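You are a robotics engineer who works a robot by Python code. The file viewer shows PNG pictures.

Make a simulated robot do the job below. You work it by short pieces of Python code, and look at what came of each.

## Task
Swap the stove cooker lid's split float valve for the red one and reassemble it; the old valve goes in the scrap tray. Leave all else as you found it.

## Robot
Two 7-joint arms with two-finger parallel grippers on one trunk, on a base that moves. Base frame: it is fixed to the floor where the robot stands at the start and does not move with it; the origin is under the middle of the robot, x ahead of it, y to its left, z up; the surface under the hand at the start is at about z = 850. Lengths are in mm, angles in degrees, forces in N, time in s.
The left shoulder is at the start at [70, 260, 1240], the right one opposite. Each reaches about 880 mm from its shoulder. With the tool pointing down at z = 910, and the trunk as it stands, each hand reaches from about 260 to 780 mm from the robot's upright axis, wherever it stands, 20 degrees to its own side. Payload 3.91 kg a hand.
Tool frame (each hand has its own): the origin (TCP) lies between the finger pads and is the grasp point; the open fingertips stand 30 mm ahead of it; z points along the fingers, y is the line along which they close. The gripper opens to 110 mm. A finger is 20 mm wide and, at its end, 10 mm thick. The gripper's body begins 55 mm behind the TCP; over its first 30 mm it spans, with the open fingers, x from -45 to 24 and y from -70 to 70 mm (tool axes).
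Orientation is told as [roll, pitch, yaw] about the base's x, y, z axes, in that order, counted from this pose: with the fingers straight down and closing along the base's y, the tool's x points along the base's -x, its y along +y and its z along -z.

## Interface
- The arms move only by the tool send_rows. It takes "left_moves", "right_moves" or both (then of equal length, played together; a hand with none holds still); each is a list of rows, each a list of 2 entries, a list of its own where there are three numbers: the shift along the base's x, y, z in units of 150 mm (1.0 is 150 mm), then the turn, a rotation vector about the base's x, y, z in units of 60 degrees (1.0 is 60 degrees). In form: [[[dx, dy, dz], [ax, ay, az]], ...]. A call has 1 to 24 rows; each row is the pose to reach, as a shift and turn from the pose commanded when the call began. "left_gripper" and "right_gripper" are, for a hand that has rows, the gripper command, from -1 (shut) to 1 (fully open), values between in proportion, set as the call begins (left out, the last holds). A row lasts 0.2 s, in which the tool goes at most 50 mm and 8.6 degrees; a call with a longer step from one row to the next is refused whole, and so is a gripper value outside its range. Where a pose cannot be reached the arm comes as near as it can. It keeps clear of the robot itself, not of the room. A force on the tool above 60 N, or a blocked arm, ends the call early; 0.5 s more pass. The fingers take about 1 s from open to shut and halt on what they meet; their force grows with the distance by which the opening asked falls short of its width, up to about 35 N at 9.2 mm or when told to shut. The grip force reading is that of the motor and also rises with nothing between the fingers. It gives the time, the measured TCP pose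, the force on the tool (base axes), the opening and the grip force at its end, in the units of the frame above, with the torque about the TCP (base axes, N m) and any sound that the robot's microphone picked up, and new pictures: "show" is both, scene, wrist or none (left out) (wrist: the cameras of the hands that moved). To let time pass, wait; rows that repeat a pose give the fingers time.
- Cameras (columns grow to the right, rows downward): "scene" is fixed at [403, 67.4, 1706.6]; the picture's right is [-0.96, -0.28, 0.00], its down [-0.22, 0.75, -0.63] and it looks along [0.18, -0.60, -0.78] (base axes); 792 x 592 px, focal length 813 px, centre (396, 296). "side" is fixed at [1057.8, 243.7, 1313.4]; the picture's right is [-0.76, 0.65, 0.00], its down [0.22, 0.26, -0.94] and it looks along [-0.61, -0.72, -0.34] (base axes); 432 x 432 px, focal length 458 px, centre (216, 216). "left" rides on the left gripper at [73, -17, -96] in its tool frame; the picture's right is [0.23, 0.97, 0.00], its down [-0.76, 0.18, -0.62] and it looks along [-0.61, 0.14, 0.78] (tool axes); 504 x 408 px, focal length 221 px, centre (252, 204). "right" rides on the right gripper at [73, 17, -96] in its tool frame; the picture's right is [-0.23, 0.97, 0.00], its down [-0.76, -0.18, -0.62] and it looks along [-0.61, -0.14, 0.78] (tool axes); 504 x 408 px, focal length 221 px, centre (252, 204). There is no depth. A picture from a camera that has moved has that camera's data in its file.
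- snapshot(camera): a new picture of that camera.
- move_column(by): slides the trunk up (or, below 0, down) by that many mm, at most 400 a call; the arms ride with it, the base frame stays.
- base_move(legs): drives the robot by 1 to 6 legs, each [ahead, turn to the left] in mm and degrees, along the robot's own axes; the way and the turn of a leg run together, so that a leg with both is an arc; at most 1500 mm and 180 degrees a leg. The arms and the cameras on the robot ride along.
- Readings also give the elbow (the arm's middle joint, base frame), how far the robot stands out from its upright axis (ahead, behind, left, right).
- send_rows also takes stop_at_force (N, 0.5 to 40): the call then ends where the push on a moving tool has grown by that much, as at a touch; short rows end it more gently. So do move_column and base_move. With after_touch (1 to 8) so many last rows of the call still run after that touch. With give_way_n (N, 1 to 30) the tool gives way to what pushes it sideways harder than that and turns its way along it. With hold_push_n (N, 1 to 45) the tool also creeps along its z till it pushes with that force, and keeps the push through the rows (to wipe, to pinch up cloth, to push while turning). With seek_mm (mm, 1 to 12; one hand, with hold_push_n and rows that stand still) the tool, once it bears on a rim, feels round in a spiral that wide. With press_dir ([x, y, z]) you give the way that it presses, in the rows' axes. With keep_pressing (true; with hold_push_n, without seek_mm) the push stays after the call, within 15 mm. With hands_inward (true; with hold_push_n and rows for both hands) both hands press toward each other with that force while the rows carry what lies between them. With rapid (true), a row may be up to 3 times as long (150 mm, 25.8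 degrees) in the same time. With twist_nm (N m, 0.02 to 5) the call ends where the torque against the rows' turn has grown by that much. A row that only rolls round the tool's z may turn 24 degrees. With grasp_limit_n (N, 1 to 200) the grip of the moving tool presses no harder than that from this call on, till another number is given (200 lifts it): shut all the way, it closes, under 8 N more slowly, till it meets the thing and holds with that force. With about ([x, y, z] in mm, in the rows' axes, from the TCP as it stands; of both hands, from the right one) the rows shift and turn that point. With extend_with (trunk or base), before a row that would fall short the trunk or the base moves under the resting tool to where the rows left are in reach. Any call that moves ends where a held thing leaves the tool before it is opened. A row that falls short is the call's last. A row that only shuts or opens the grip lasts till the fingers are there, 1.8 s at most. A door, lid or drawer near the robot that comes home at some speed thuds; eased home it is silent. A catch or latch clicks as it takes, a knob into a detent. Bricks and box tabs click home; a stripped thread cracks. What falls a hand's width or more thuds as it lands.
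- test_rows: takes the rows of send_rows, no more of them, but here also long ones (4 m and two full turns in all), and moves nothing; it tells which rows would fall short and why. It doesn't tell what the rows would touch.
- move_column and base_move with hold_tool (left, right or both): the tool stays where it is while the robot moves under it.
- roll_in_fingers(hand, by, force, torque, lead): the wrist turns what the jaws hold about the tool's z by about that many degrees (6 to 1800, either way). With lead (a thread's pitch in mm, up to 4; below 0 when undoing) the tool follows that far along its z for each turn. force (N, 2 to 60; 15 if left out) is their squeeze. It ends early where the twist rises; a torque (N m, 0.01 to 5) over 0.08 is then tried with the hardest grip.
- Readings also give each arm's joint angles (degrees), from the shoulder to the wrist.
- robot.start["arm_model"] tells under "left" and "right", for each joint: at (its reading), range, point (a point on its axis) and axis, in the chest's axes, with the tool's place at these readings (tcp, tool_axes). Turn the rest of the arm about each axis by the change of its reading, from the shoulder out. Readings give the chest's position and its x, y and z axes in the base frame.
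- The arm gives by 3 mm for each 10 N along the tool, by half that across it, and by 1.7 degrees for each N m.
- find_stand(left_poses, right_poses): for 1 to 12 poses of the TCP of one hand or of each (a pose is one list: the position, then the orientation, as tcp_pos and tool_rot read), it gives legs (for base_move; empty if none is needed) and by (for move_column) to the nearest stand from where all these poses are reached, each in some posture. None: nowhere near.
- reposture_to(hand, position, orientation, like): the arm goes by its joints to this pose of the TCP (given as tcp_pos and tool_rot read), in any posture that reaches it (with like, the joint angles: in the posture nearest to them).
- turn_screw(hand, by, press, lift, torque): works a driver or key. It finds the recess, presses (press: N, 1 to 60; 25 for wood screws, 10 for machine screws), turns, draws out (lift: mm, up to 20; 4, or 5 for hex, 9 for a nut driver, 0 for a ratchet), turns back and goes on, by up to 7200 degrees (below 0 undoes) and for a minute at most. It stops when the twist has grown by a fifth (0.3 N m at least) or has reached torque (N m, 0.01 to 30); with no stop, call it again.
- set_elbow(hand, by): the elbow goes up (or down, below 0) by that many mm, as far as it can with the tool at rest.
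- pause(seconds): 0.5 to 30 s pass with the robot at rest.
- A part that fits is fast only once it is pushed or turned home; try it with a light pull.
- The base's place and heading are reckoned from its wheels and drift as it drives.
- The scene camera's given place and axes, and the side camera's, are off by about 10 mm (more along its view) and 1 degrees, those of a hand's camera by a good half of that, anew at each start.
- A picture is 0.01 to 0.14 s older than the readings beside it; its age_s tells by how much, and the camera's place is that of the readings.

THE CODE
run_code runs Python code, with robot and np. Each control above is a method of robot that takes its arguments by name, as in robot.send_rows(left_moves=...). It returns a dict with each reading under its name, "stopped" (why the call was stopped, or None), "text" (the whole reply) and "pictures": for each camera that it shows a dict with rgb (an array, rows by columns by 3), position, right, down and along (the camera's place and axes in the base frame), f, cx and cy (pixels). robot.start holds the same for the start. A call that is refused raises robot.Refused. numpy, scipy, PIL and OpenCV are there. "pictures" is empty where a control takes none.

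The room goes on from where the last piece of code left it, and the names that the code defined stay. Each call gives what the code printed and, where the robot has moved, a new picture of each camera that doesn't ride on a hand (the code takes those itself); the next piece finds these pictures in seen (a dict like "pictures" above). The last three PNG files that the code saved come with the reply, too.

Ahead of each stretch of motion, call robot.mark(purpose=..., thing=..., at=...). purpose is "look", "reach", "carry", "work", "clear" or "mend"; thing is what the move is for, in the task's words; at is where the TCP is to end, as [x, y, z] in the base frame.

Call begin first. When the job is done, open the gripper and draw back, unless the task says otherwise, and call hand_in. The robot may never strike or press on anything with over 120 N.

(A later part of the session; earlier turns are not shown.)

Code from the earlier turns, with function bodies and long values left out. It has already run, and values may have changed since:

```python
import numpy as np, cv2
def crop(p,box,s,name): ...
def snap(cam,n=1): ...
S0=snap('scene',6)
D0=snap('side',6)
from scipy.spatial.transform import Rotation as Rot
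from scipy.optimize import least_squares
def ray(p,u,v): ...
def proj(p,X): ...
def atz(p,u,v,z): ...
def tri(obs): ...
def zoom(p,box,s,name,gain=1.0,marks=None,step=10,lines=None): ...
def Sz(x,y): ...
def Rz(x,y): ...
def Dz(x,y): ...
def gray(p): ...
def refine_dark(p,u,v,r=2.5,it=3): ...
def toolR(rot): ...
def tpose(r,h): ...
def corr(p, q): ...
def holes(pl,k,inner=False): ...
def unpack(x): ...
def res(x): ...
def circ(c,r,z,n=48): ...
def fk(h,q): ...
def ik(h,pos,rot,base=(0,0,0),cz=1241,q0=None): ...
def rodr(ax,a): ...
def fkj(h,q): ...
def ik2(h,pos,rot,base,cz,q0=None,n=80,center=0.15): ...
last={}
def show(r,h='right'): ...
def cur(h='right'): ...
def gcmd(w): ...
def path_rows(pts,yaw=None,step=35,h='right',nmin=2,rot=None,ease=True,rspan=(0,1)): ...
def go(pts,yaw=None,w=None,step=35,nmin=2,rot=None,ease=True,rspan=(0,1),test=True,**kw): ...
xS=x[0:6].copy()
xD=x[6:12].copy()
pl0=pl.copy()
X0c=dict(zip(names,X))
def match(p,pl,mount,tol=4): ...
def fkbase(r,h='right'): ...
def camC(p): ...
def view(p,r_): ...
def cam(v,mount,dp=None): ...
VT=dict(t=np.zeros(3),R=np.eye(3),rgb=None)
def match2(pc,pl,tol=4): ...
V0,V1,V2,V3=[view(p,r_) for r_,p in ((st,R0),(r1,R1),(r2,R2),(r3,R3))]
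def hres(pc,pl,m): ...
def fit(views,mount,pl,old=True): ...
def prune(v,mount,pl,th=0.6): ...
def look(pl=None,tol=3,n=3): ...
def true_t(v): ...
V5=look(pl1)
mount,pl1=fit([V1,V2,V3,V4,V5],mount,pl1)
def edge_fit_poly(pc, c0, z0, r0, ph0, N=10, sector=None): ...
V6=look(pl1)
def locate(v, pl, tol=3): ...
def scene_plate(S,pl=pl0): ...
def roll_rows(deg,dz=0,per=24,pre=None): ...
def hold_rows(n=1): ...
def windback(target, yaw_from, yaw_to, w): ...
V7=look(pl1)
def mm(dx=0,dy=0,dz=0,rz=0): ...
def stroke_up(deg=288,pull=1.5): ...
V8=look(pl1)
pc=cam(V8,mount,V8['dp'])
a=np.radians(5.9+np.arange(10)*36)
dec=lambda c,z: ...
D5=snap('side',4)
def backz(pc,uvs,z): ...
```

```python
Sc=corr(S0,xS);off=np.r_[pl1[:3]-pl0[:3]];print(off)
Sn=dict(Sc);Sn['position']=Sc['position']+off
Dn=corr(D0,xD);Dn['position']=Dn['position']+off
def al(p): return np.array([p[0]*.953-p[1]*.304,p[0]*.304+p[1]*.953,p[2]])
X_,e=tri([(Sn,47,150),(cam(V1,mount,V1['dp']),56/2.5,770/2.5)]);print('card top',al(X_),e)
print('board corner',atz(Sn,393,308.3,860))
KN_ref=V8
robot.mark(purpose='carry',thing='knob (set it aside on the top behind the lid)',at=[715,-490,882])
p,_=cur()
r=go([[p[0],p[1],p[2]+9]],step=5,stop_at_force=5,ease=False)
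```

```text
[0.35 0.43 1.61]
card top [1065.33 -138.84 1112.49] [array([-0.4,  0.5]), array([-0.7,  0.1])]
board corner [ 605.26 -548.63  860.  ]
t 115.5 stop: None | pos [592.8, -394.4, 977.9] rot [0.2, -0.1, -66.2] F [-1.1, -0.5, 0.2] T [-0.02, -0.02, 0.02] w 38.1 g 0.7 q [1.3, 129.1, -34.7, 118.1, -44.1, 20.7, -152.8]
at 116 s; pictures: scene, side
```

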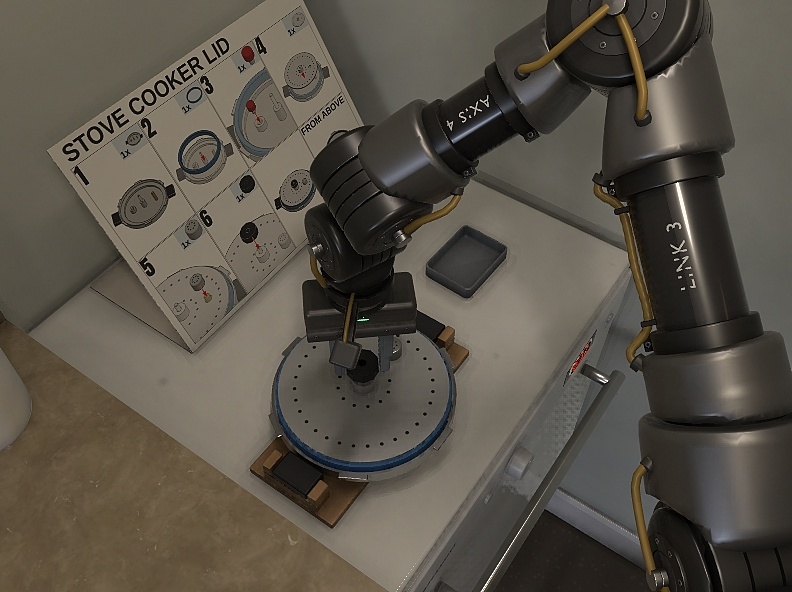

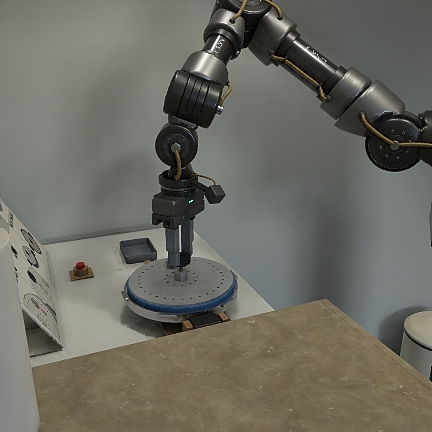

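```python
print(r['text'])
V9=look(pl1);locate(V9,pl1)
zoom(V9,(190,110,310,225),9,'a.png',2.2)
D5=snap('side',4);zoom(D5,(150,235,215,290),16,'b.png',1.4)
```

```text
t: 115.5
left_tcp_pos: [546.0, 230.3, 1033.6]
left_tool_rot: [-0.1, 0.0, 27.0]
left_wrist_force: [-0.2, 0.6, 0.4]
left_wrist_torque: [0.04, -0.02, -0.01]
left_gripper_width: 109.5
left_grip_force: 0.1
left_joint angles: [128.9, -10.9, -128.4, 83.2, -47.0, 42.9, -172.4]
left_elbow: [316.7, 327.9, 1377.6]
right_tcp_pos: [592.8, -394.4, 977.9]
right_tool_rot: [0.2, -0.1, -66.2]
right_wrist_force: [-1.1, -0.5, 0.2]
right_wrist_torque: [-0.02, -0.02, 0.02]
right_gripper_width: 38.1
right_grip_force: 0.7
right_joint angles: [1.3, 129.1, -34.7, 118.1, -44.1, 20.7, -152.8]
right_elbow: [400.5, -446.3, 1385.9]
right joints allow a turn about the tool's z of: [330.0, -20.0]
trunk travel left (down, up): [-670.0, 270.0]
robot x, y, heading: [64.8, 12.7, 27.2]
stands out: [575.0, 284.0, 327.0, 656.0]
chest position: [63.6, 14.3, 1160.2]
chest axes: [[0.8906, 0.4547, -0.0001], [-0.4547, 0.8906, 0.0001], [0.0001, -0.0001, 1.0]]
holes 34 [-0.07 -0.33]
n 34 dp [ 0.15 -0.27  0.07  0.06  0.04 -0.01] tcp [ 593.09 -394.65  978.5 ] rot [  0.15  -0.03 -66.22] tip [ 593.16 -394.64  952.5 ]
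at 116 s; pictures: a.png, b.png
```

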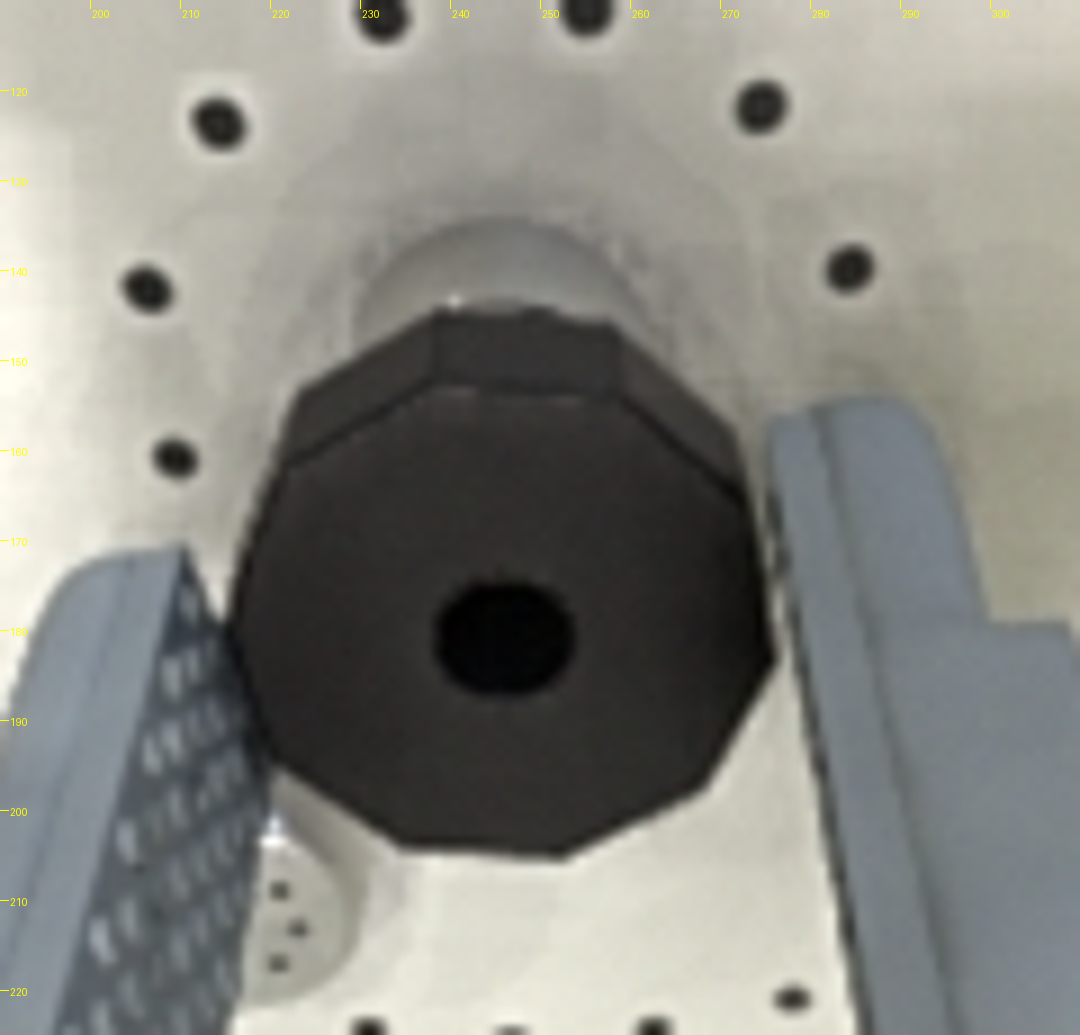

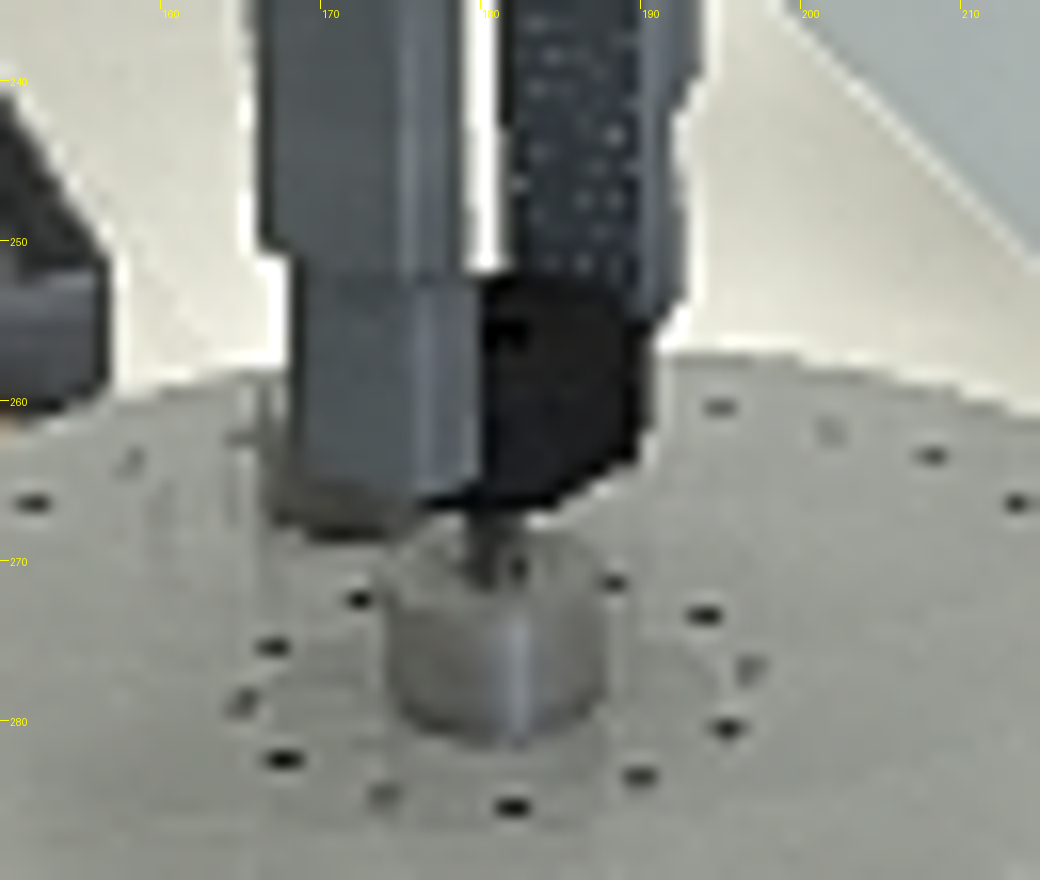

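```python
pcT=cam(VT,mount)
def fit_knob_vertices(top,bot,ph0):
    def res(q):
        Rk=Rot.from_rotvec(np.radians([q[4],q[5],0])).as_matrix();r=[]
        for lst,dz in ((top,0),(bot,12.9)):
            for k,u,v in lst:
                a=np.radians(q[3]+36*k);r+=list(proj(pcT,q[:3]+Rk@[18.8*np.cos(a),18.8*np.sin(a),dz])-[u,v])
        return np.array(r)
    f=least_squares(res,[0,0,20,ph0,0,0]);return f.x,np.std(f.fun)
z8=lambda x,y:(190+x/9,130+y/9); z9=lambda x,y:(190+x/9,110+y/9)
print(fit_knob_vertices([(0,*z8(428,268)),(1,*z8(622,281)),(-1,*z8(268,353)),(2,*z8(752,391)),(4,*z8(712,663)),(5,*z8(565,733)),(6,*z8(402,719))],[(0,*z8(428,173)),(1,*z8(616,186)),(-1,*z8(288,259))],-18))
print(fit_knob_vertices([(0,*z9(437,386)),(1,*z9(620,399)),(-1,*z9(283,466)),(2,*z9(745,500)),(3,*z9(777,660)),(4,*z9(708,790)),(5,*z9(566,861)),(6,*z9(405,850))],[(0,*z9(437,311)),(1,*z9(615,324)),(-1,*z9(301,391))],-18))
```

```text
(array([-0.89, -0.26, 20.05,  0.3 ,  0.62, -0.08]), np.float64(0.26728085427795595))
(array([-0.49, -0.06, 26.62,  0.56,  1.81, -4.35]), np.float64(0.332655932343026))
at 116 s; pictures: none, as the robot has not moved
```

```python
robot.mark(purpose='mend',thing='knob (slipped in the fingers; grip it again on its stud)',at=[592.7,-395.6,970.5])
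r=show(robot.send_rows(right_moves=[mm(-0.2,-0.5,-4),mm(-0.4,-1.0,-8)],stop_at_force=4))
V10=look(pl1);locate(V10,pl1)
zoom(V10,(190,110,310,225),9,'a.png',2.2)
```

```text
t 116.8 stop: stopped in row 2 (right hand): the force on the tool changed by as much as was asked; the commanded pose now lies on the row's line, as far along as the tool got | pos [592.8, -395.3, 973.4] rot [0.2, -0.1, -66.2] F [0.4, -0.8, 0.8] T [0.02, 0.01, 0.02] w 37.3 g 16.5 q [1.1, 128.4, -35.1, 118.1, -43.9, 20.0, -152.9]
holes 33 [ 0.86 -0.48]
n 33 dp [-0.48 -0.53 -0.28  0.04  0.02  0.04] tcp [ 592.55 -395.94  972.75] rot [  0.16  -0.03 -66.19] tip [ 592.62 -395.92  946.75]
at 117 s; pictures: scene, side, a.png
```

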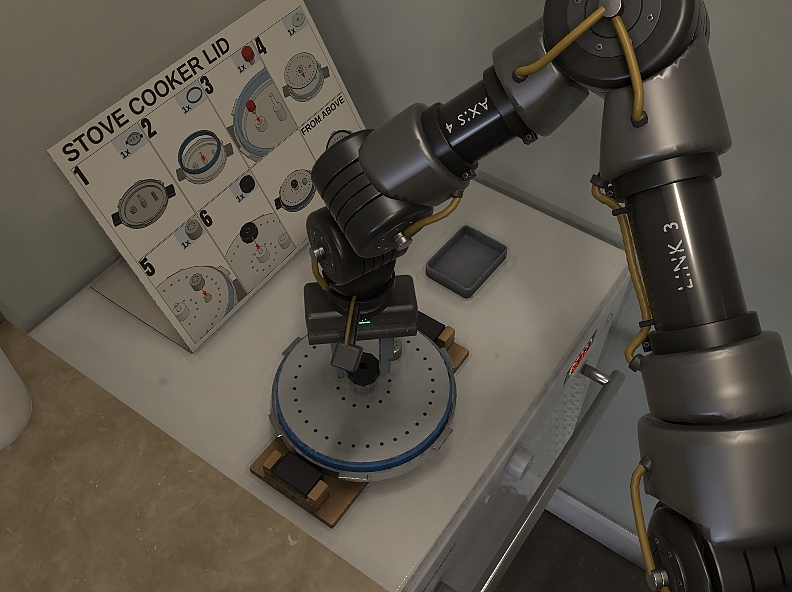

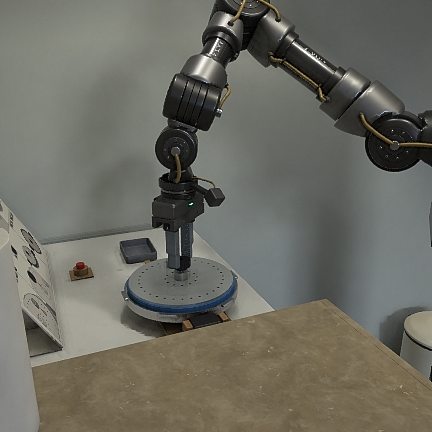

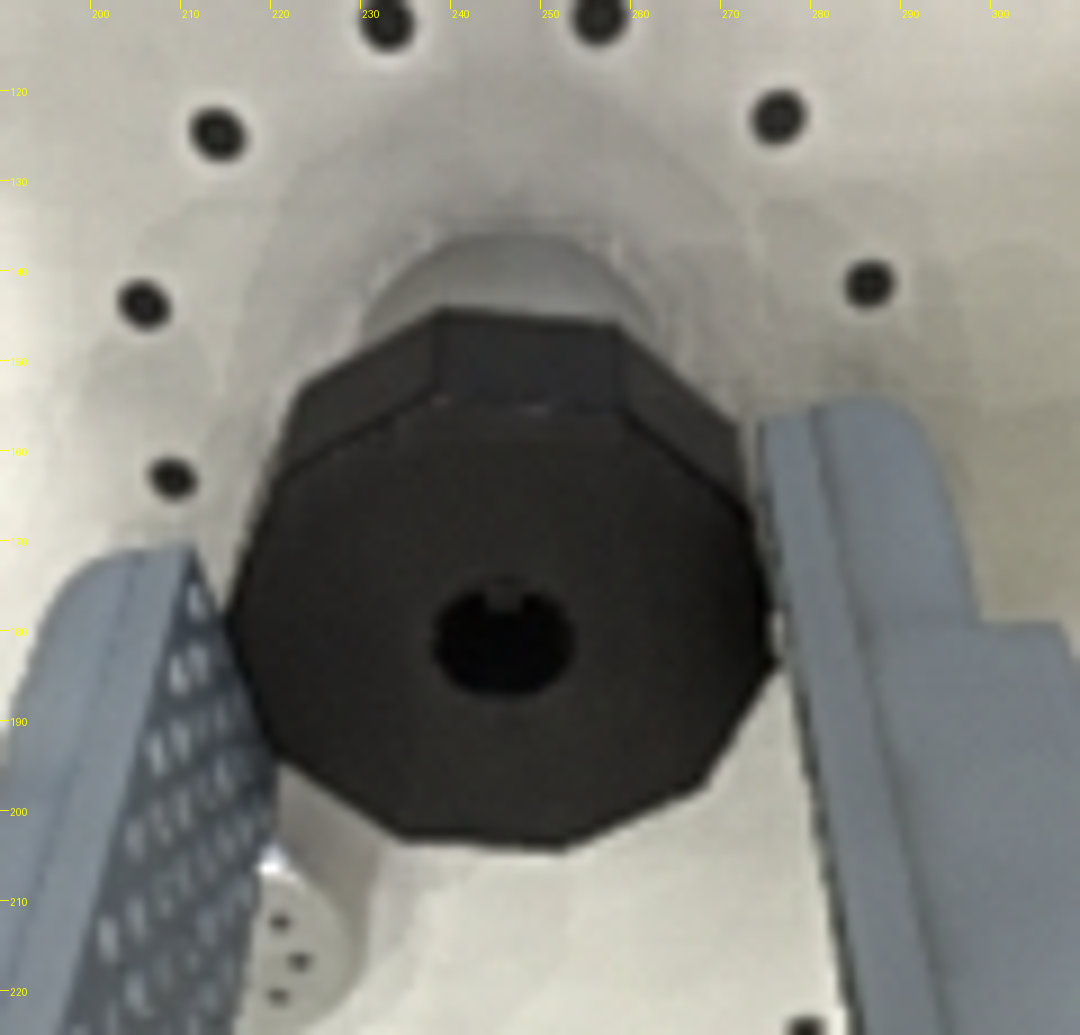

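```python
r=show(robot.send_rows(right_moves=[mm(),mm(),mm(0,0,-3.5),mm(0,0,-7)],right_gripper=gcmd(44)))
r=show(robot.send_rows(right_moves=[mm()]*2,right_gripper=-1,grasp_limit_n=200))
V11=look(pl1);locate(V11,pl1)
zoom(V11,(190,110,310,225),9,'a.png',2.2)
```

```text
t 118.6 stop: None | pos [592.5, -397.9, 964.7] rot [0.1, 0.0, -66.2] F [0.0, -0.1, -0.4] T [0.02, -0.01, 0.02] w 43.8 g 0.1 q [0.8, 127.5, -35.4, 118.1, -43.7, 19.0, -153.1]
t 119.6 stop: None | pos [592.3, -396.9, 964.6] rot [0.2, 0.0, -66.2] F [1.6, 0.6, 0.6] T [0.03, -0.05, 0.01] w 36.9 g 35.4 q [0.9, 127.6, -35.4, 118.2, -43.6, 19.0, -153.1]
holes 31 [-0.15 -0.14]
n 31 dp [0.12 0.05 0.48 0.02 0.02 0.01] tcp [ 592.64 -396.22  965.51] rot [  0.2    0.03 -66.19] tip [ 592.71 -396.17  939.51]
at 120 s; pictures: scene, side, a.png
```

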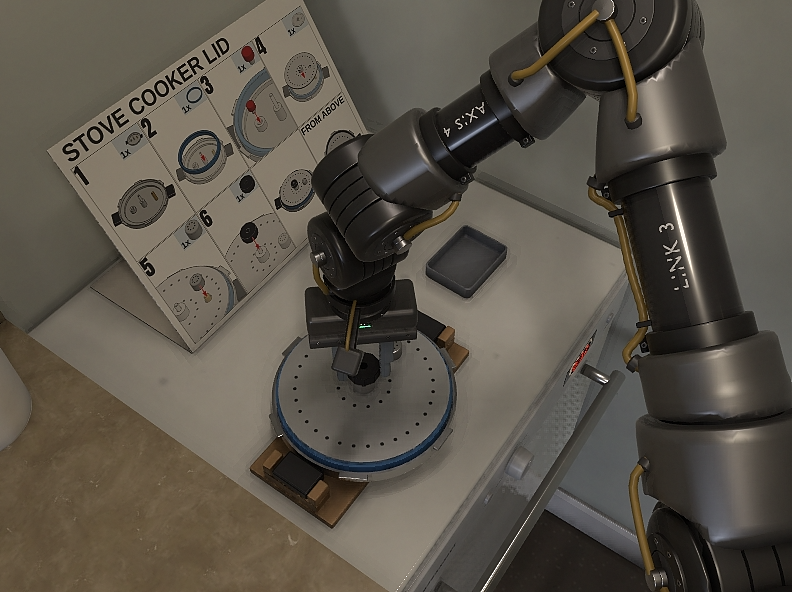

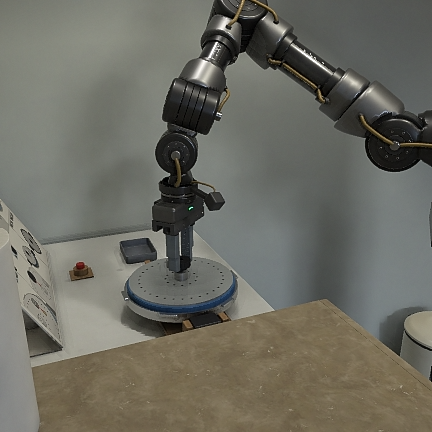

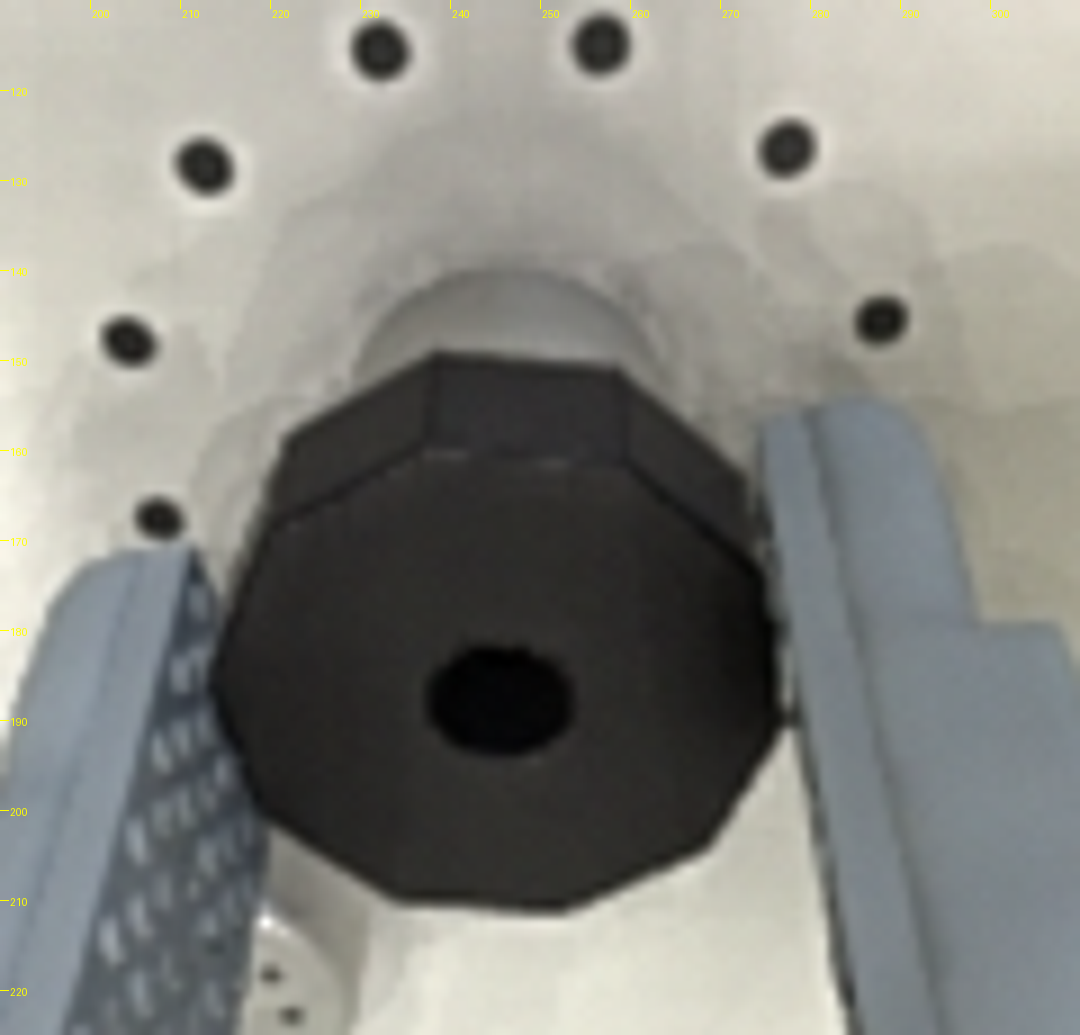

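```python
robot.mark(purpose='carry',thing='knob (set it aside on the top behind the lid)',at=[715,-490,882])
r=show(robot.send_rows(right_moves=[mm(0,0,5),mm(0,0,10),mm(0,0,15)],stop_at_force=7))
V12=look(pl1);locate(V12,pl1)
zoom(V12,(190,110,310,225),9,'a.png',2.2)
```

```text
t 120.7 stop: stopped in row 3 (right hand): the force on the tool changed by as much as was asked; the commanded pose now lies on the row's line, as far along as the tool got | pos [591.5, -397.2, 964.5] rot [0.0, 0.1, -66.2] F [-1.9, 0.5, 0.8] T [0.05, 0.02, 0.0] w 36.9 g 35.2 q [1.0, 127.6, -35.5, 118.2, -43.8, 19.1, -153.1]
holes 22 [-1.43  0.88]
n 30 dp [ 0.97  1.07  0.66  0.06 -0.04 -0.28] tcp [ 592.93 -396.1   965.61] rot [  0.04   0.14 -66.46] tip [ 592.92 -396.04  939.61]
at 121 s; pictures: scene, side, a.png
```

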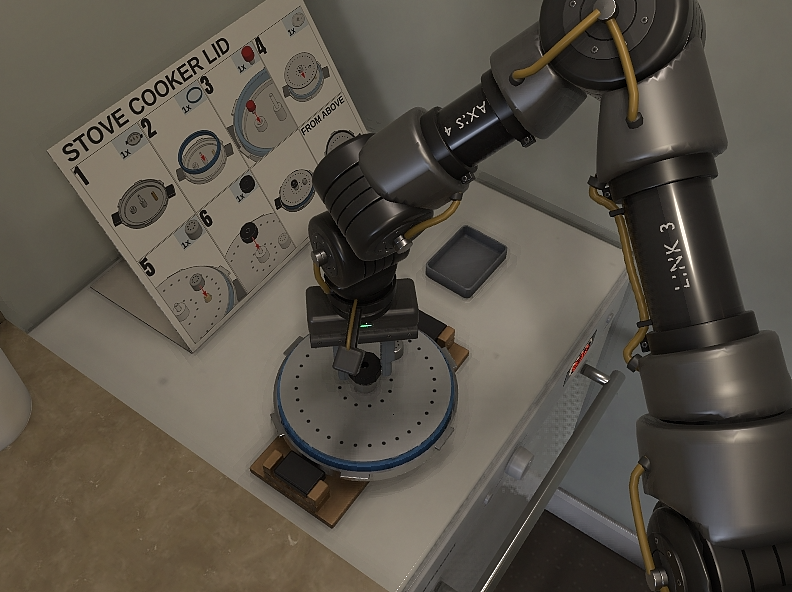

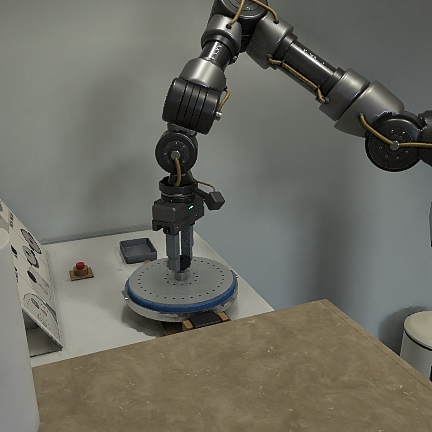

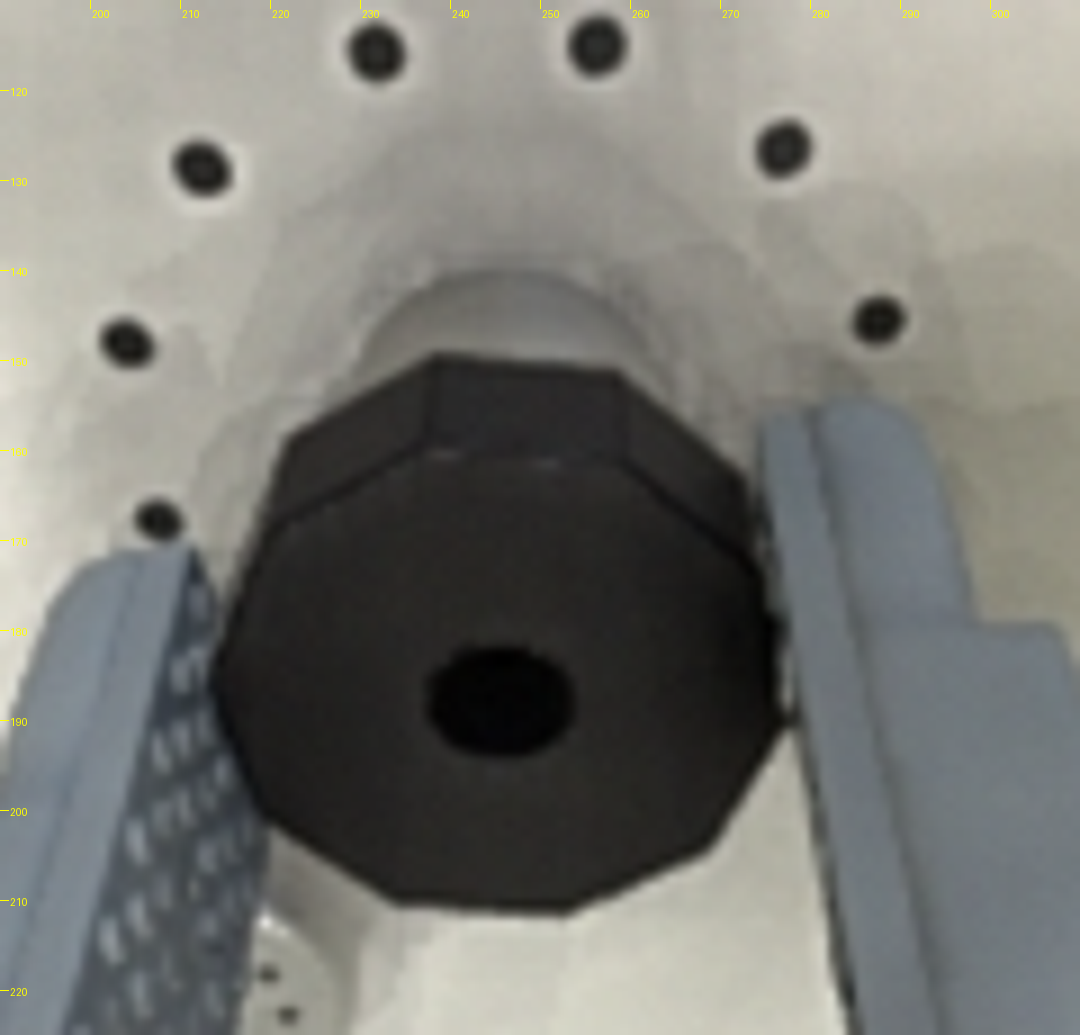

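```python
S12=snap('scene',4);print(scene_plate(S0),scene_plate(S12))
robot.mark(purpose='mend',thing='knob (caught its thread again; unscrew half a turn)',at=[591.8,-396.8,968])
r=show(robot.send_rows(right_moves=[mm()]*2+roll_rows(-180),right_gripper=gcmd(46)))
V13=look(pl1);locate(V13,pl1)
print(edge_fit_poly(cam(V13,mount,V13['dp']),pl1[:2],pl1[2]+38,18.6,5))
```

```text
(array([ 592.25, -396.42, -113.43]), 31, np.float64(0.04333615946138533)) (array([ 590.86, -397.88, -113.16]), 20, np.float64(0.038190355352239636))
t 123.4 stop: None | pos [593.0, -397.2, 964.8] rot [-0.1, -0.1, 113.6] F [-0.5, -0.7, 0.1] T [-0.01, -0.01, -0.04] w 45.8 g 0.0 q [11.0, 118.8, -31.3, 117.2, -60.5, 16.8, 24.4]
holes 15 [ 1.57 -1.68]
n 30 dp [ 0.99  1.85  0.27 -0.03 -0.09 -0.29] tcp [ 593.46 -395.93  965.2 ] rot [ -0.18   0.07 113.26] tip [ 593.55 -395.92  939.2 ]
(array([ 592.63, -395.99,  947.9 ,   18.65,    4.69,   12.73]), np.float64(25.897414377291707))
at 123 s; pictures: scene, side
```

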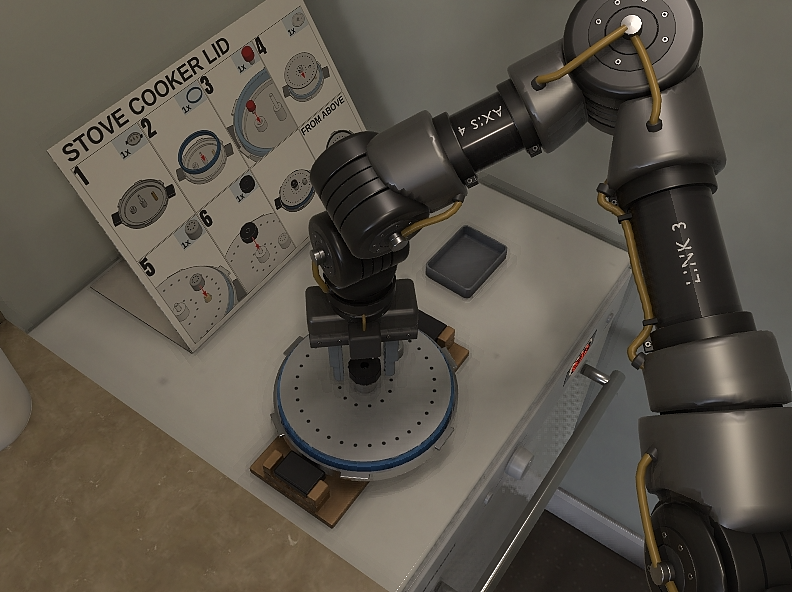

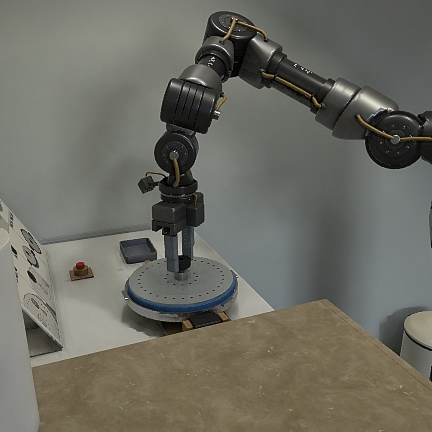

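```python
PL0=pl1.copy()
def lid_update(S):
    q,n,sd=scene_plate(S);d=q-[pl0[0],pl0[1],pl0[3]];p=PL0.copy();p[:2]+=d[:2];p[3:]+=d[2];print('lid shift',d,n,sd);return p
pl1=lid_update(S12)
r=show(robot.send_rows(right_moves=[mm(-0.8,0,0.6)]*2,right_gripper=-1))
r=stroke_up(108,pull=1.5)
V14=look(pl1);locate(V14,pl1)
zoom(V14,(190,110,310,225),9,'a.png',2.2)
```

```text
lid shift [-1.39 -1.45  0.27] 20 0.038190355352239636
t 124.4 stop: None | pos [591.0, -397.2, 964.8] rot [-0.1, 0.1, 113.8] F [0.9, -0.9, 0.4] T [-0.07, -0.08, -0.02] w 36.9 g 35.0 q [11.3, 119.0, -31.6, 117.5, -60.5, 16.8, 24.3]
t 126.1 stop: None | pos [591.1, -397.0, 969.7] rot [0.1, 0.0, -138.1] F [0.5, 0.4, 0.4] T [-0.02, 0.02, 0.0] w 36.9 g 34.4 q [5.3, 124.3, -33.4, 118.0, -51.1, 18.4, -82.2]
mean [0.12, 0.14, -0.22] []
holes 32 [ 0.73 -0.42]
n 32 dp [-0.69  0.22 -0.53  0.03 -0.08 -0.01] tcp [ 591.04 -396.89  968.99] rot [   0.09    0.11 -138.12] tip [ 591.1  -396.88  942.99]
at 126 s; pictures: scene, side, a.png
```

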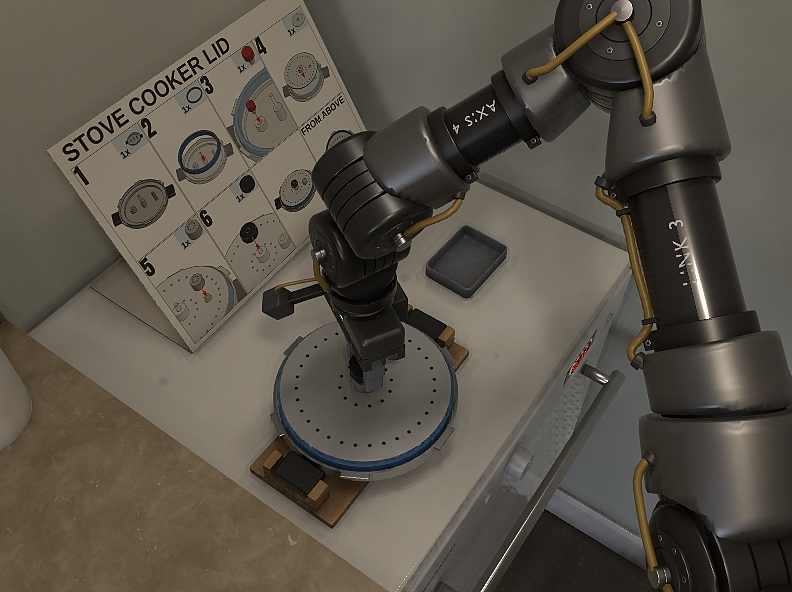

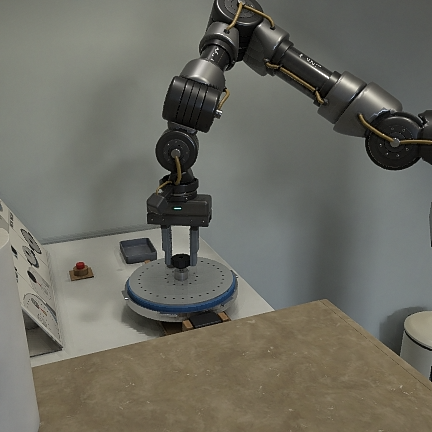

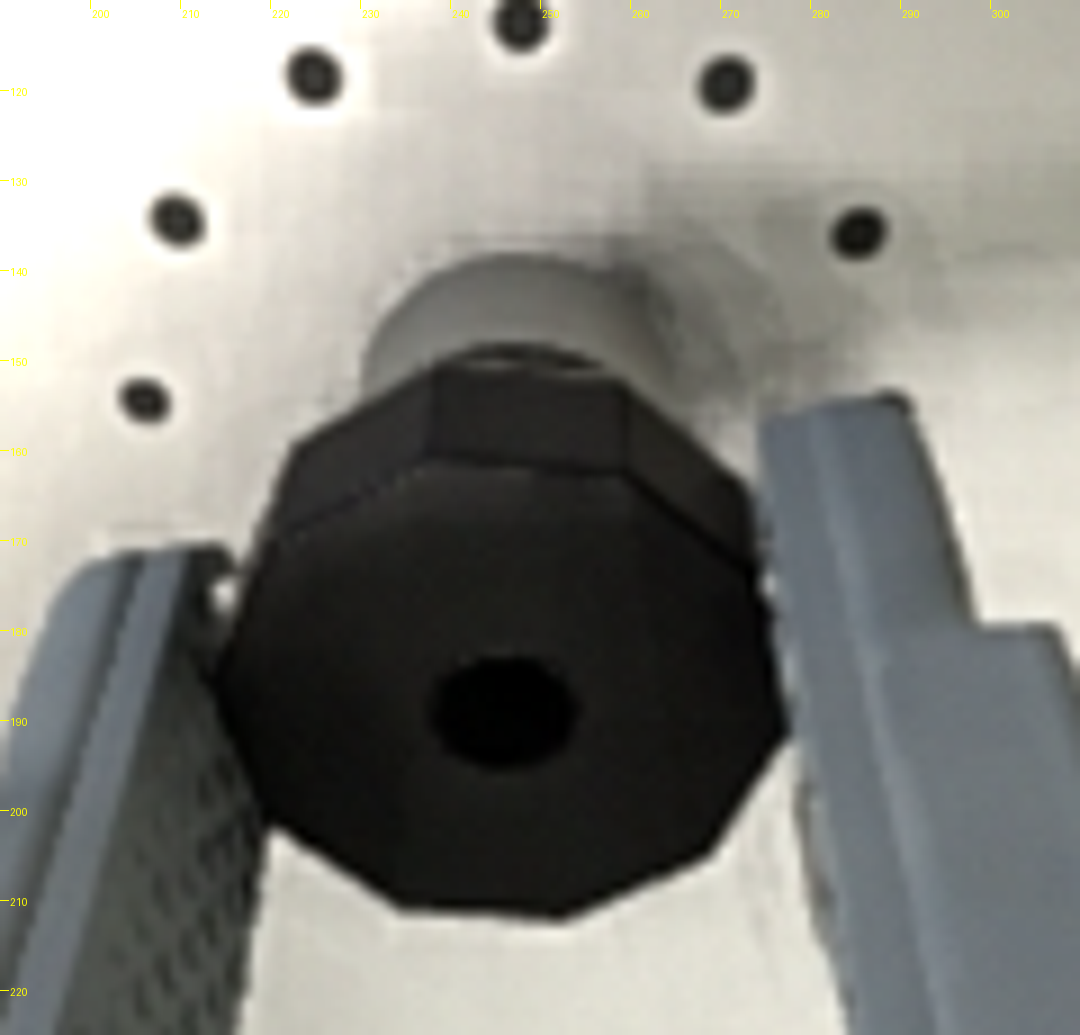

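```python
robot.mark(purpose='carry',thing='knob (set it aside on the top behind the lid)',at=[715,-490,882])
p,_=cur()
r=go([[p[0],p[1],p[2]+18],[620,-420,992],[700,-479,975],[715,-490,925],[715,-490,889]],yaw=160,step=28,rspan=(0.06,0.9))
if r and r['stopped'] is None and r['right_grip_force']>25:
    r=show(robot.send_rows(right_moves=[mm(0,0,-2*i) for i in range(1,8)],stop_at_force=3))
VK=look();crop(VK['rgb'],(0,0,504,408),2.5,'r.png')
```

```text
t 129.1 stop: None | pos [716.4, -488.8, 886.3] rot [0.1, 0.1, 160.0] F [1.0, -0.2, 0.3] T [0.02, 0.01, 0.02] w 36.9 g 35.2 q [-33.2, 111.7, -8.0, 74.6, -51.7, 28.0, -43.3]
t 130.1 stop: stopped in row 2 (right hand): the force on the tool changed by as much as was asked; the commanded pose now lies on the row's line, as far along as the tool got | pos [716.9, -489.8, 885.2] rot [0.1, 0.1, 160.0] F [0.4, 0.6, 0.1] T [0.0, -0.01, 0.01] w 36.9 g 34.9 q [-33.3, 111.6, -8.0, 74.6, -51.6, 28.0, -43.4]
at 130 s; pictures: scene, side, r.png
```

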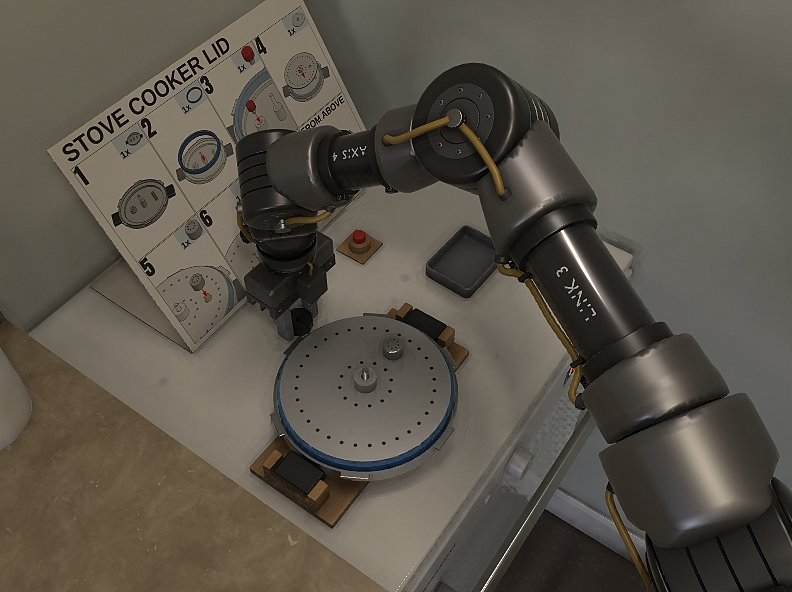

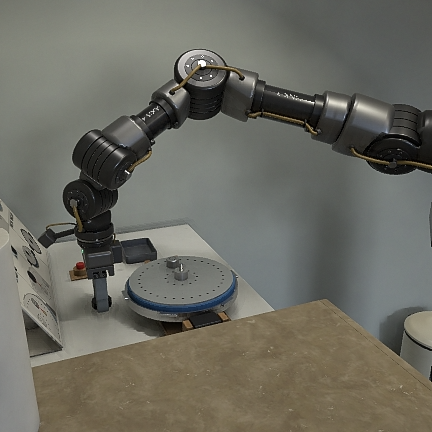

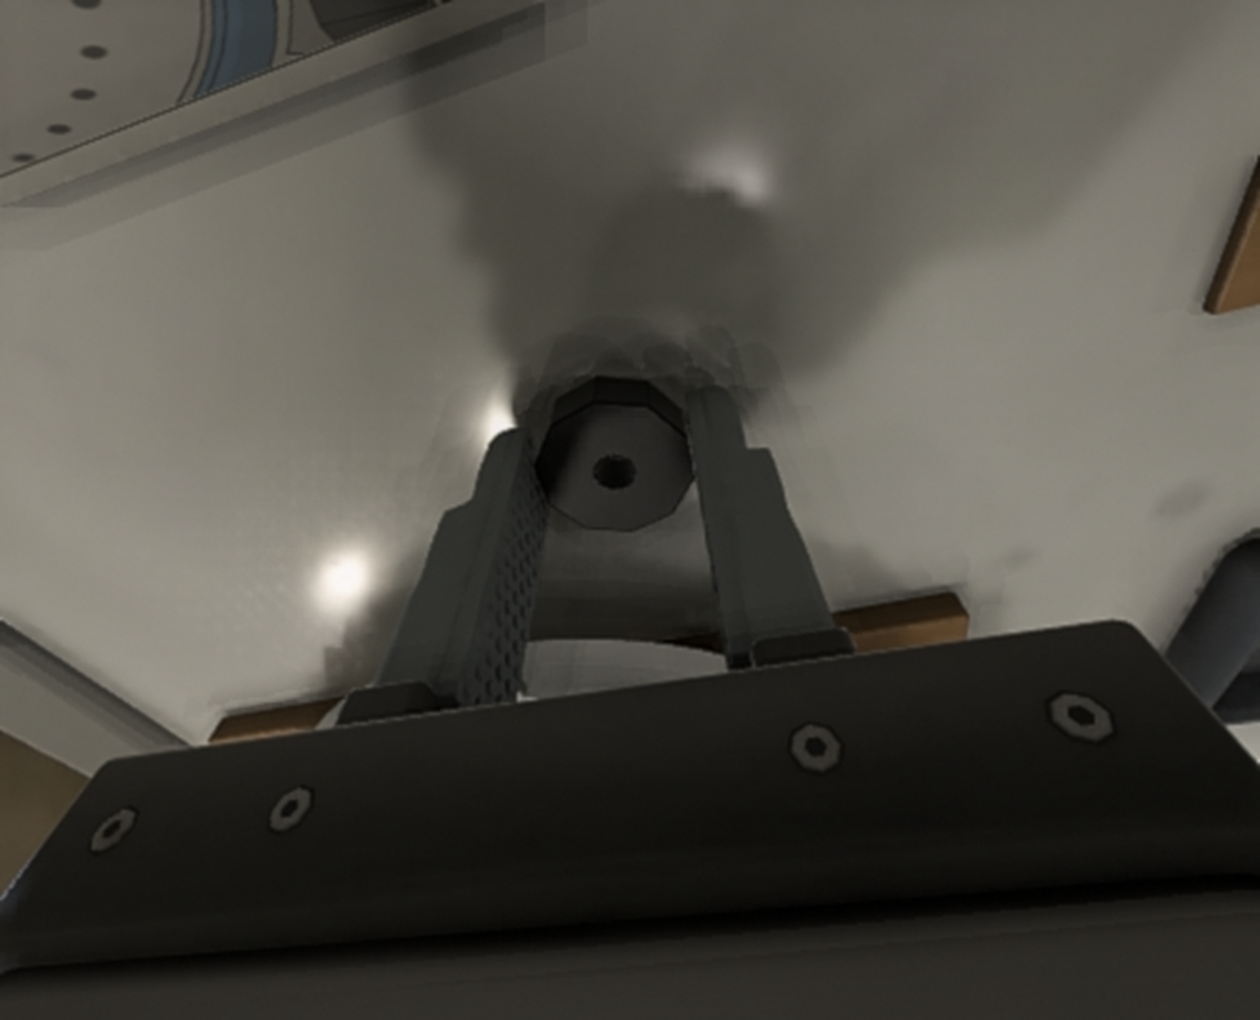

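```python
pk=cam(VK,mount);print(VK['t'])
zoom(VK,(450,40,504,140),9,'a.png',2)
zoom(V3,(5,130,80,200),13,'b.png',2)
p3=cam(V3,mount,V3['dp'])
for n in ('rb1','rb2','rb3','spot'): print(n,X0c[n]+off,proj(pk,X0c[n]+off),proj(p3,X0c[n]+off))
D5=snap('side',6);zoom(D5,(75,280,130,325),18,'c.png',1.4,proj(Dn,np.vstack([circ(VK['t'],18.7,849.1),circ(VK['t'],18.7,862)])))
```

```text
[ 716.91 -490.61  885.67]
rb1 [ 669.8  -616.34  852.03] [482.19 128.13] [ 62.08 156.74]
rb2 [ 655.43 -661.47  852.47] [587.08 103.97] [ 15.69 141.73]
rb3 [ 715.52 -631.32  852.  ] [524.71  18.61] [ 64.51 186.31]
spot [ 608.31 -612.57  848.74] [472.09 200.54] [ 43.7  103.31]
at 130 s; pictures: a.png, b.png, c.png
```

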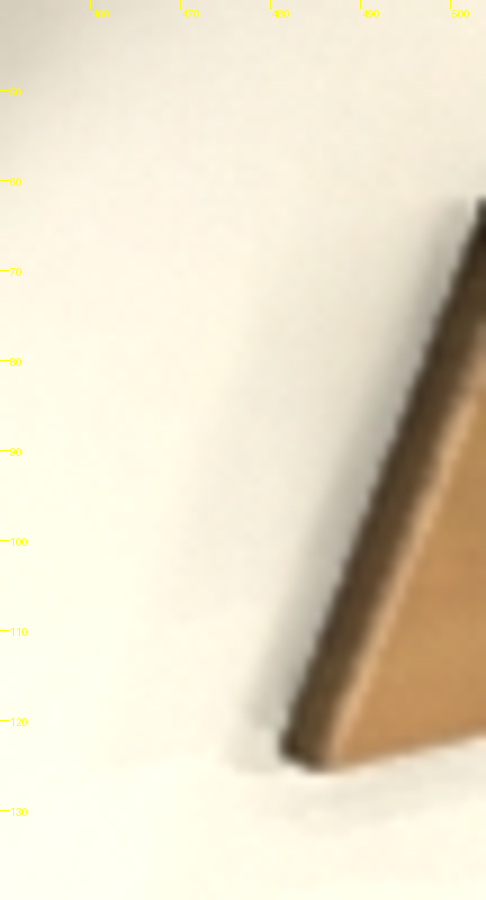

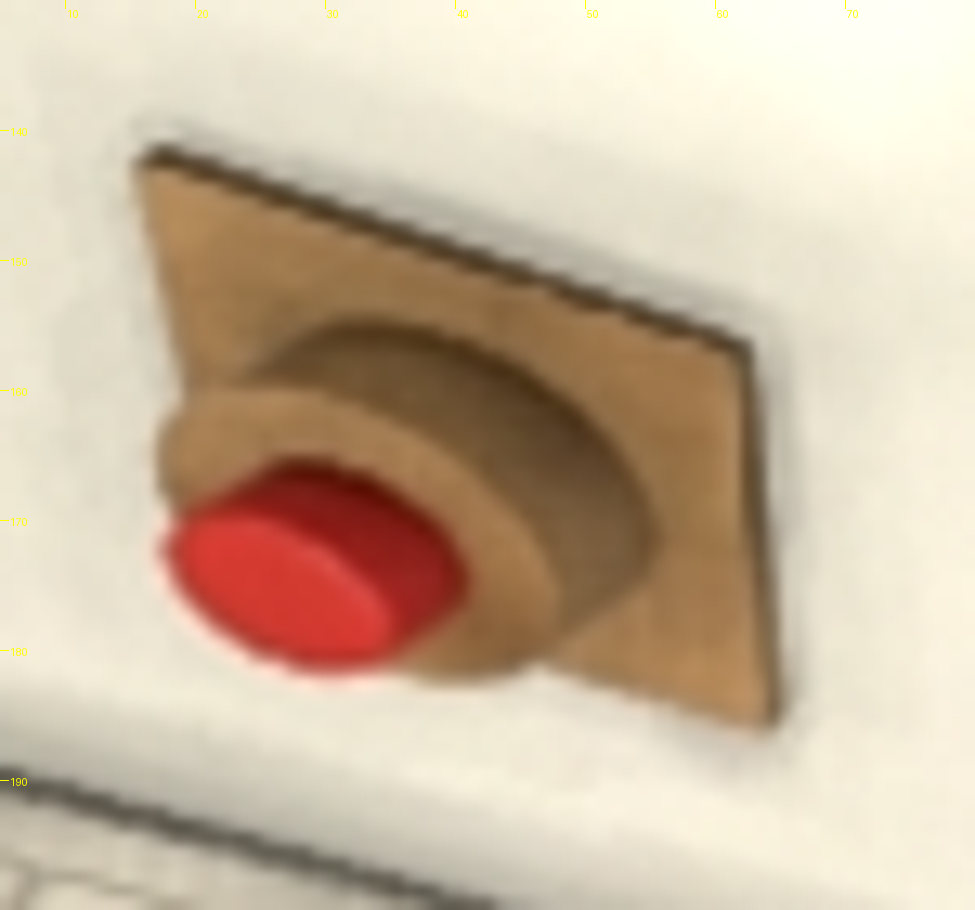

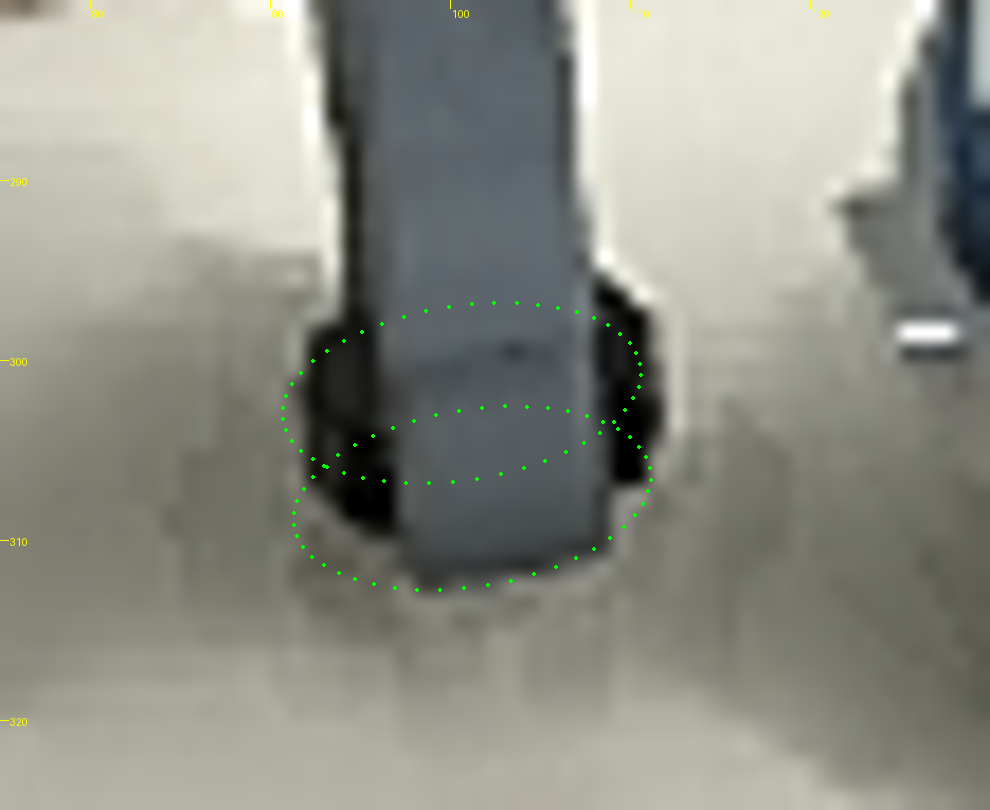

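```python
print('rb1 bottom',tri([(pk,450+280/9,40+752/9),(p3,5+752/13,130+342/13)]))
print('rb1 top',tri([(pk,450+325/9,40+771/9),(p3,5+738/13,130+362/13)]))
print('spot',tri([(pk,1182/2.5,502/2.5),(p3,108/2.5,257/2.5)]))
print('spot',tri([(cam(V5,mount,V5['dp']),1172/2.5,374/2.5),(p3,108/2.5,257/2.5)]))
```

```text
rb1 bottom (array([ 670.79, -617.66,  849.24]), [array([-0.2,  0. ]), array([-0.1,  0. ])])
rb1 top (array([ 671.09, -617.22,  852.72]), [array([-1. ,  0.1]), array([-0.4,  0. ])])
spot (array([ 607.83, -612.91,  848.77]), [array([-0.1, -0. ]), array([-0.1, -0. ])])
spot (array([ 608.28, -613.91,  847.21]), [array([0.2, 0. ]), array([ 0.2, -0.1])])
at 130 s; pictures: none, as the robot has not moved
```

```python
r=show(robot.send_rows(right_moves=[mm(0,0,-1.5*i) for i in range(1,6)],stop_at_force=5))
```

```text
t 131.3 stop: stopped in row 4 (right hand): the force on the tool changed by as much as was asked; the commanded pose now lies on the row's line, as far along as the tool got | pos [716.2, -488.7, 884.8] rot [0.1, 0.1, 160.0] F [0.0, -0.8, 0.1] T [0.0, 0.02, 0.05] w 36.9 g 35.1 q [-33.0, 111.6, -8.1, 74.9, -51.7, 27.8, -43.2]
at 131 s; pictures: scene, side
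```

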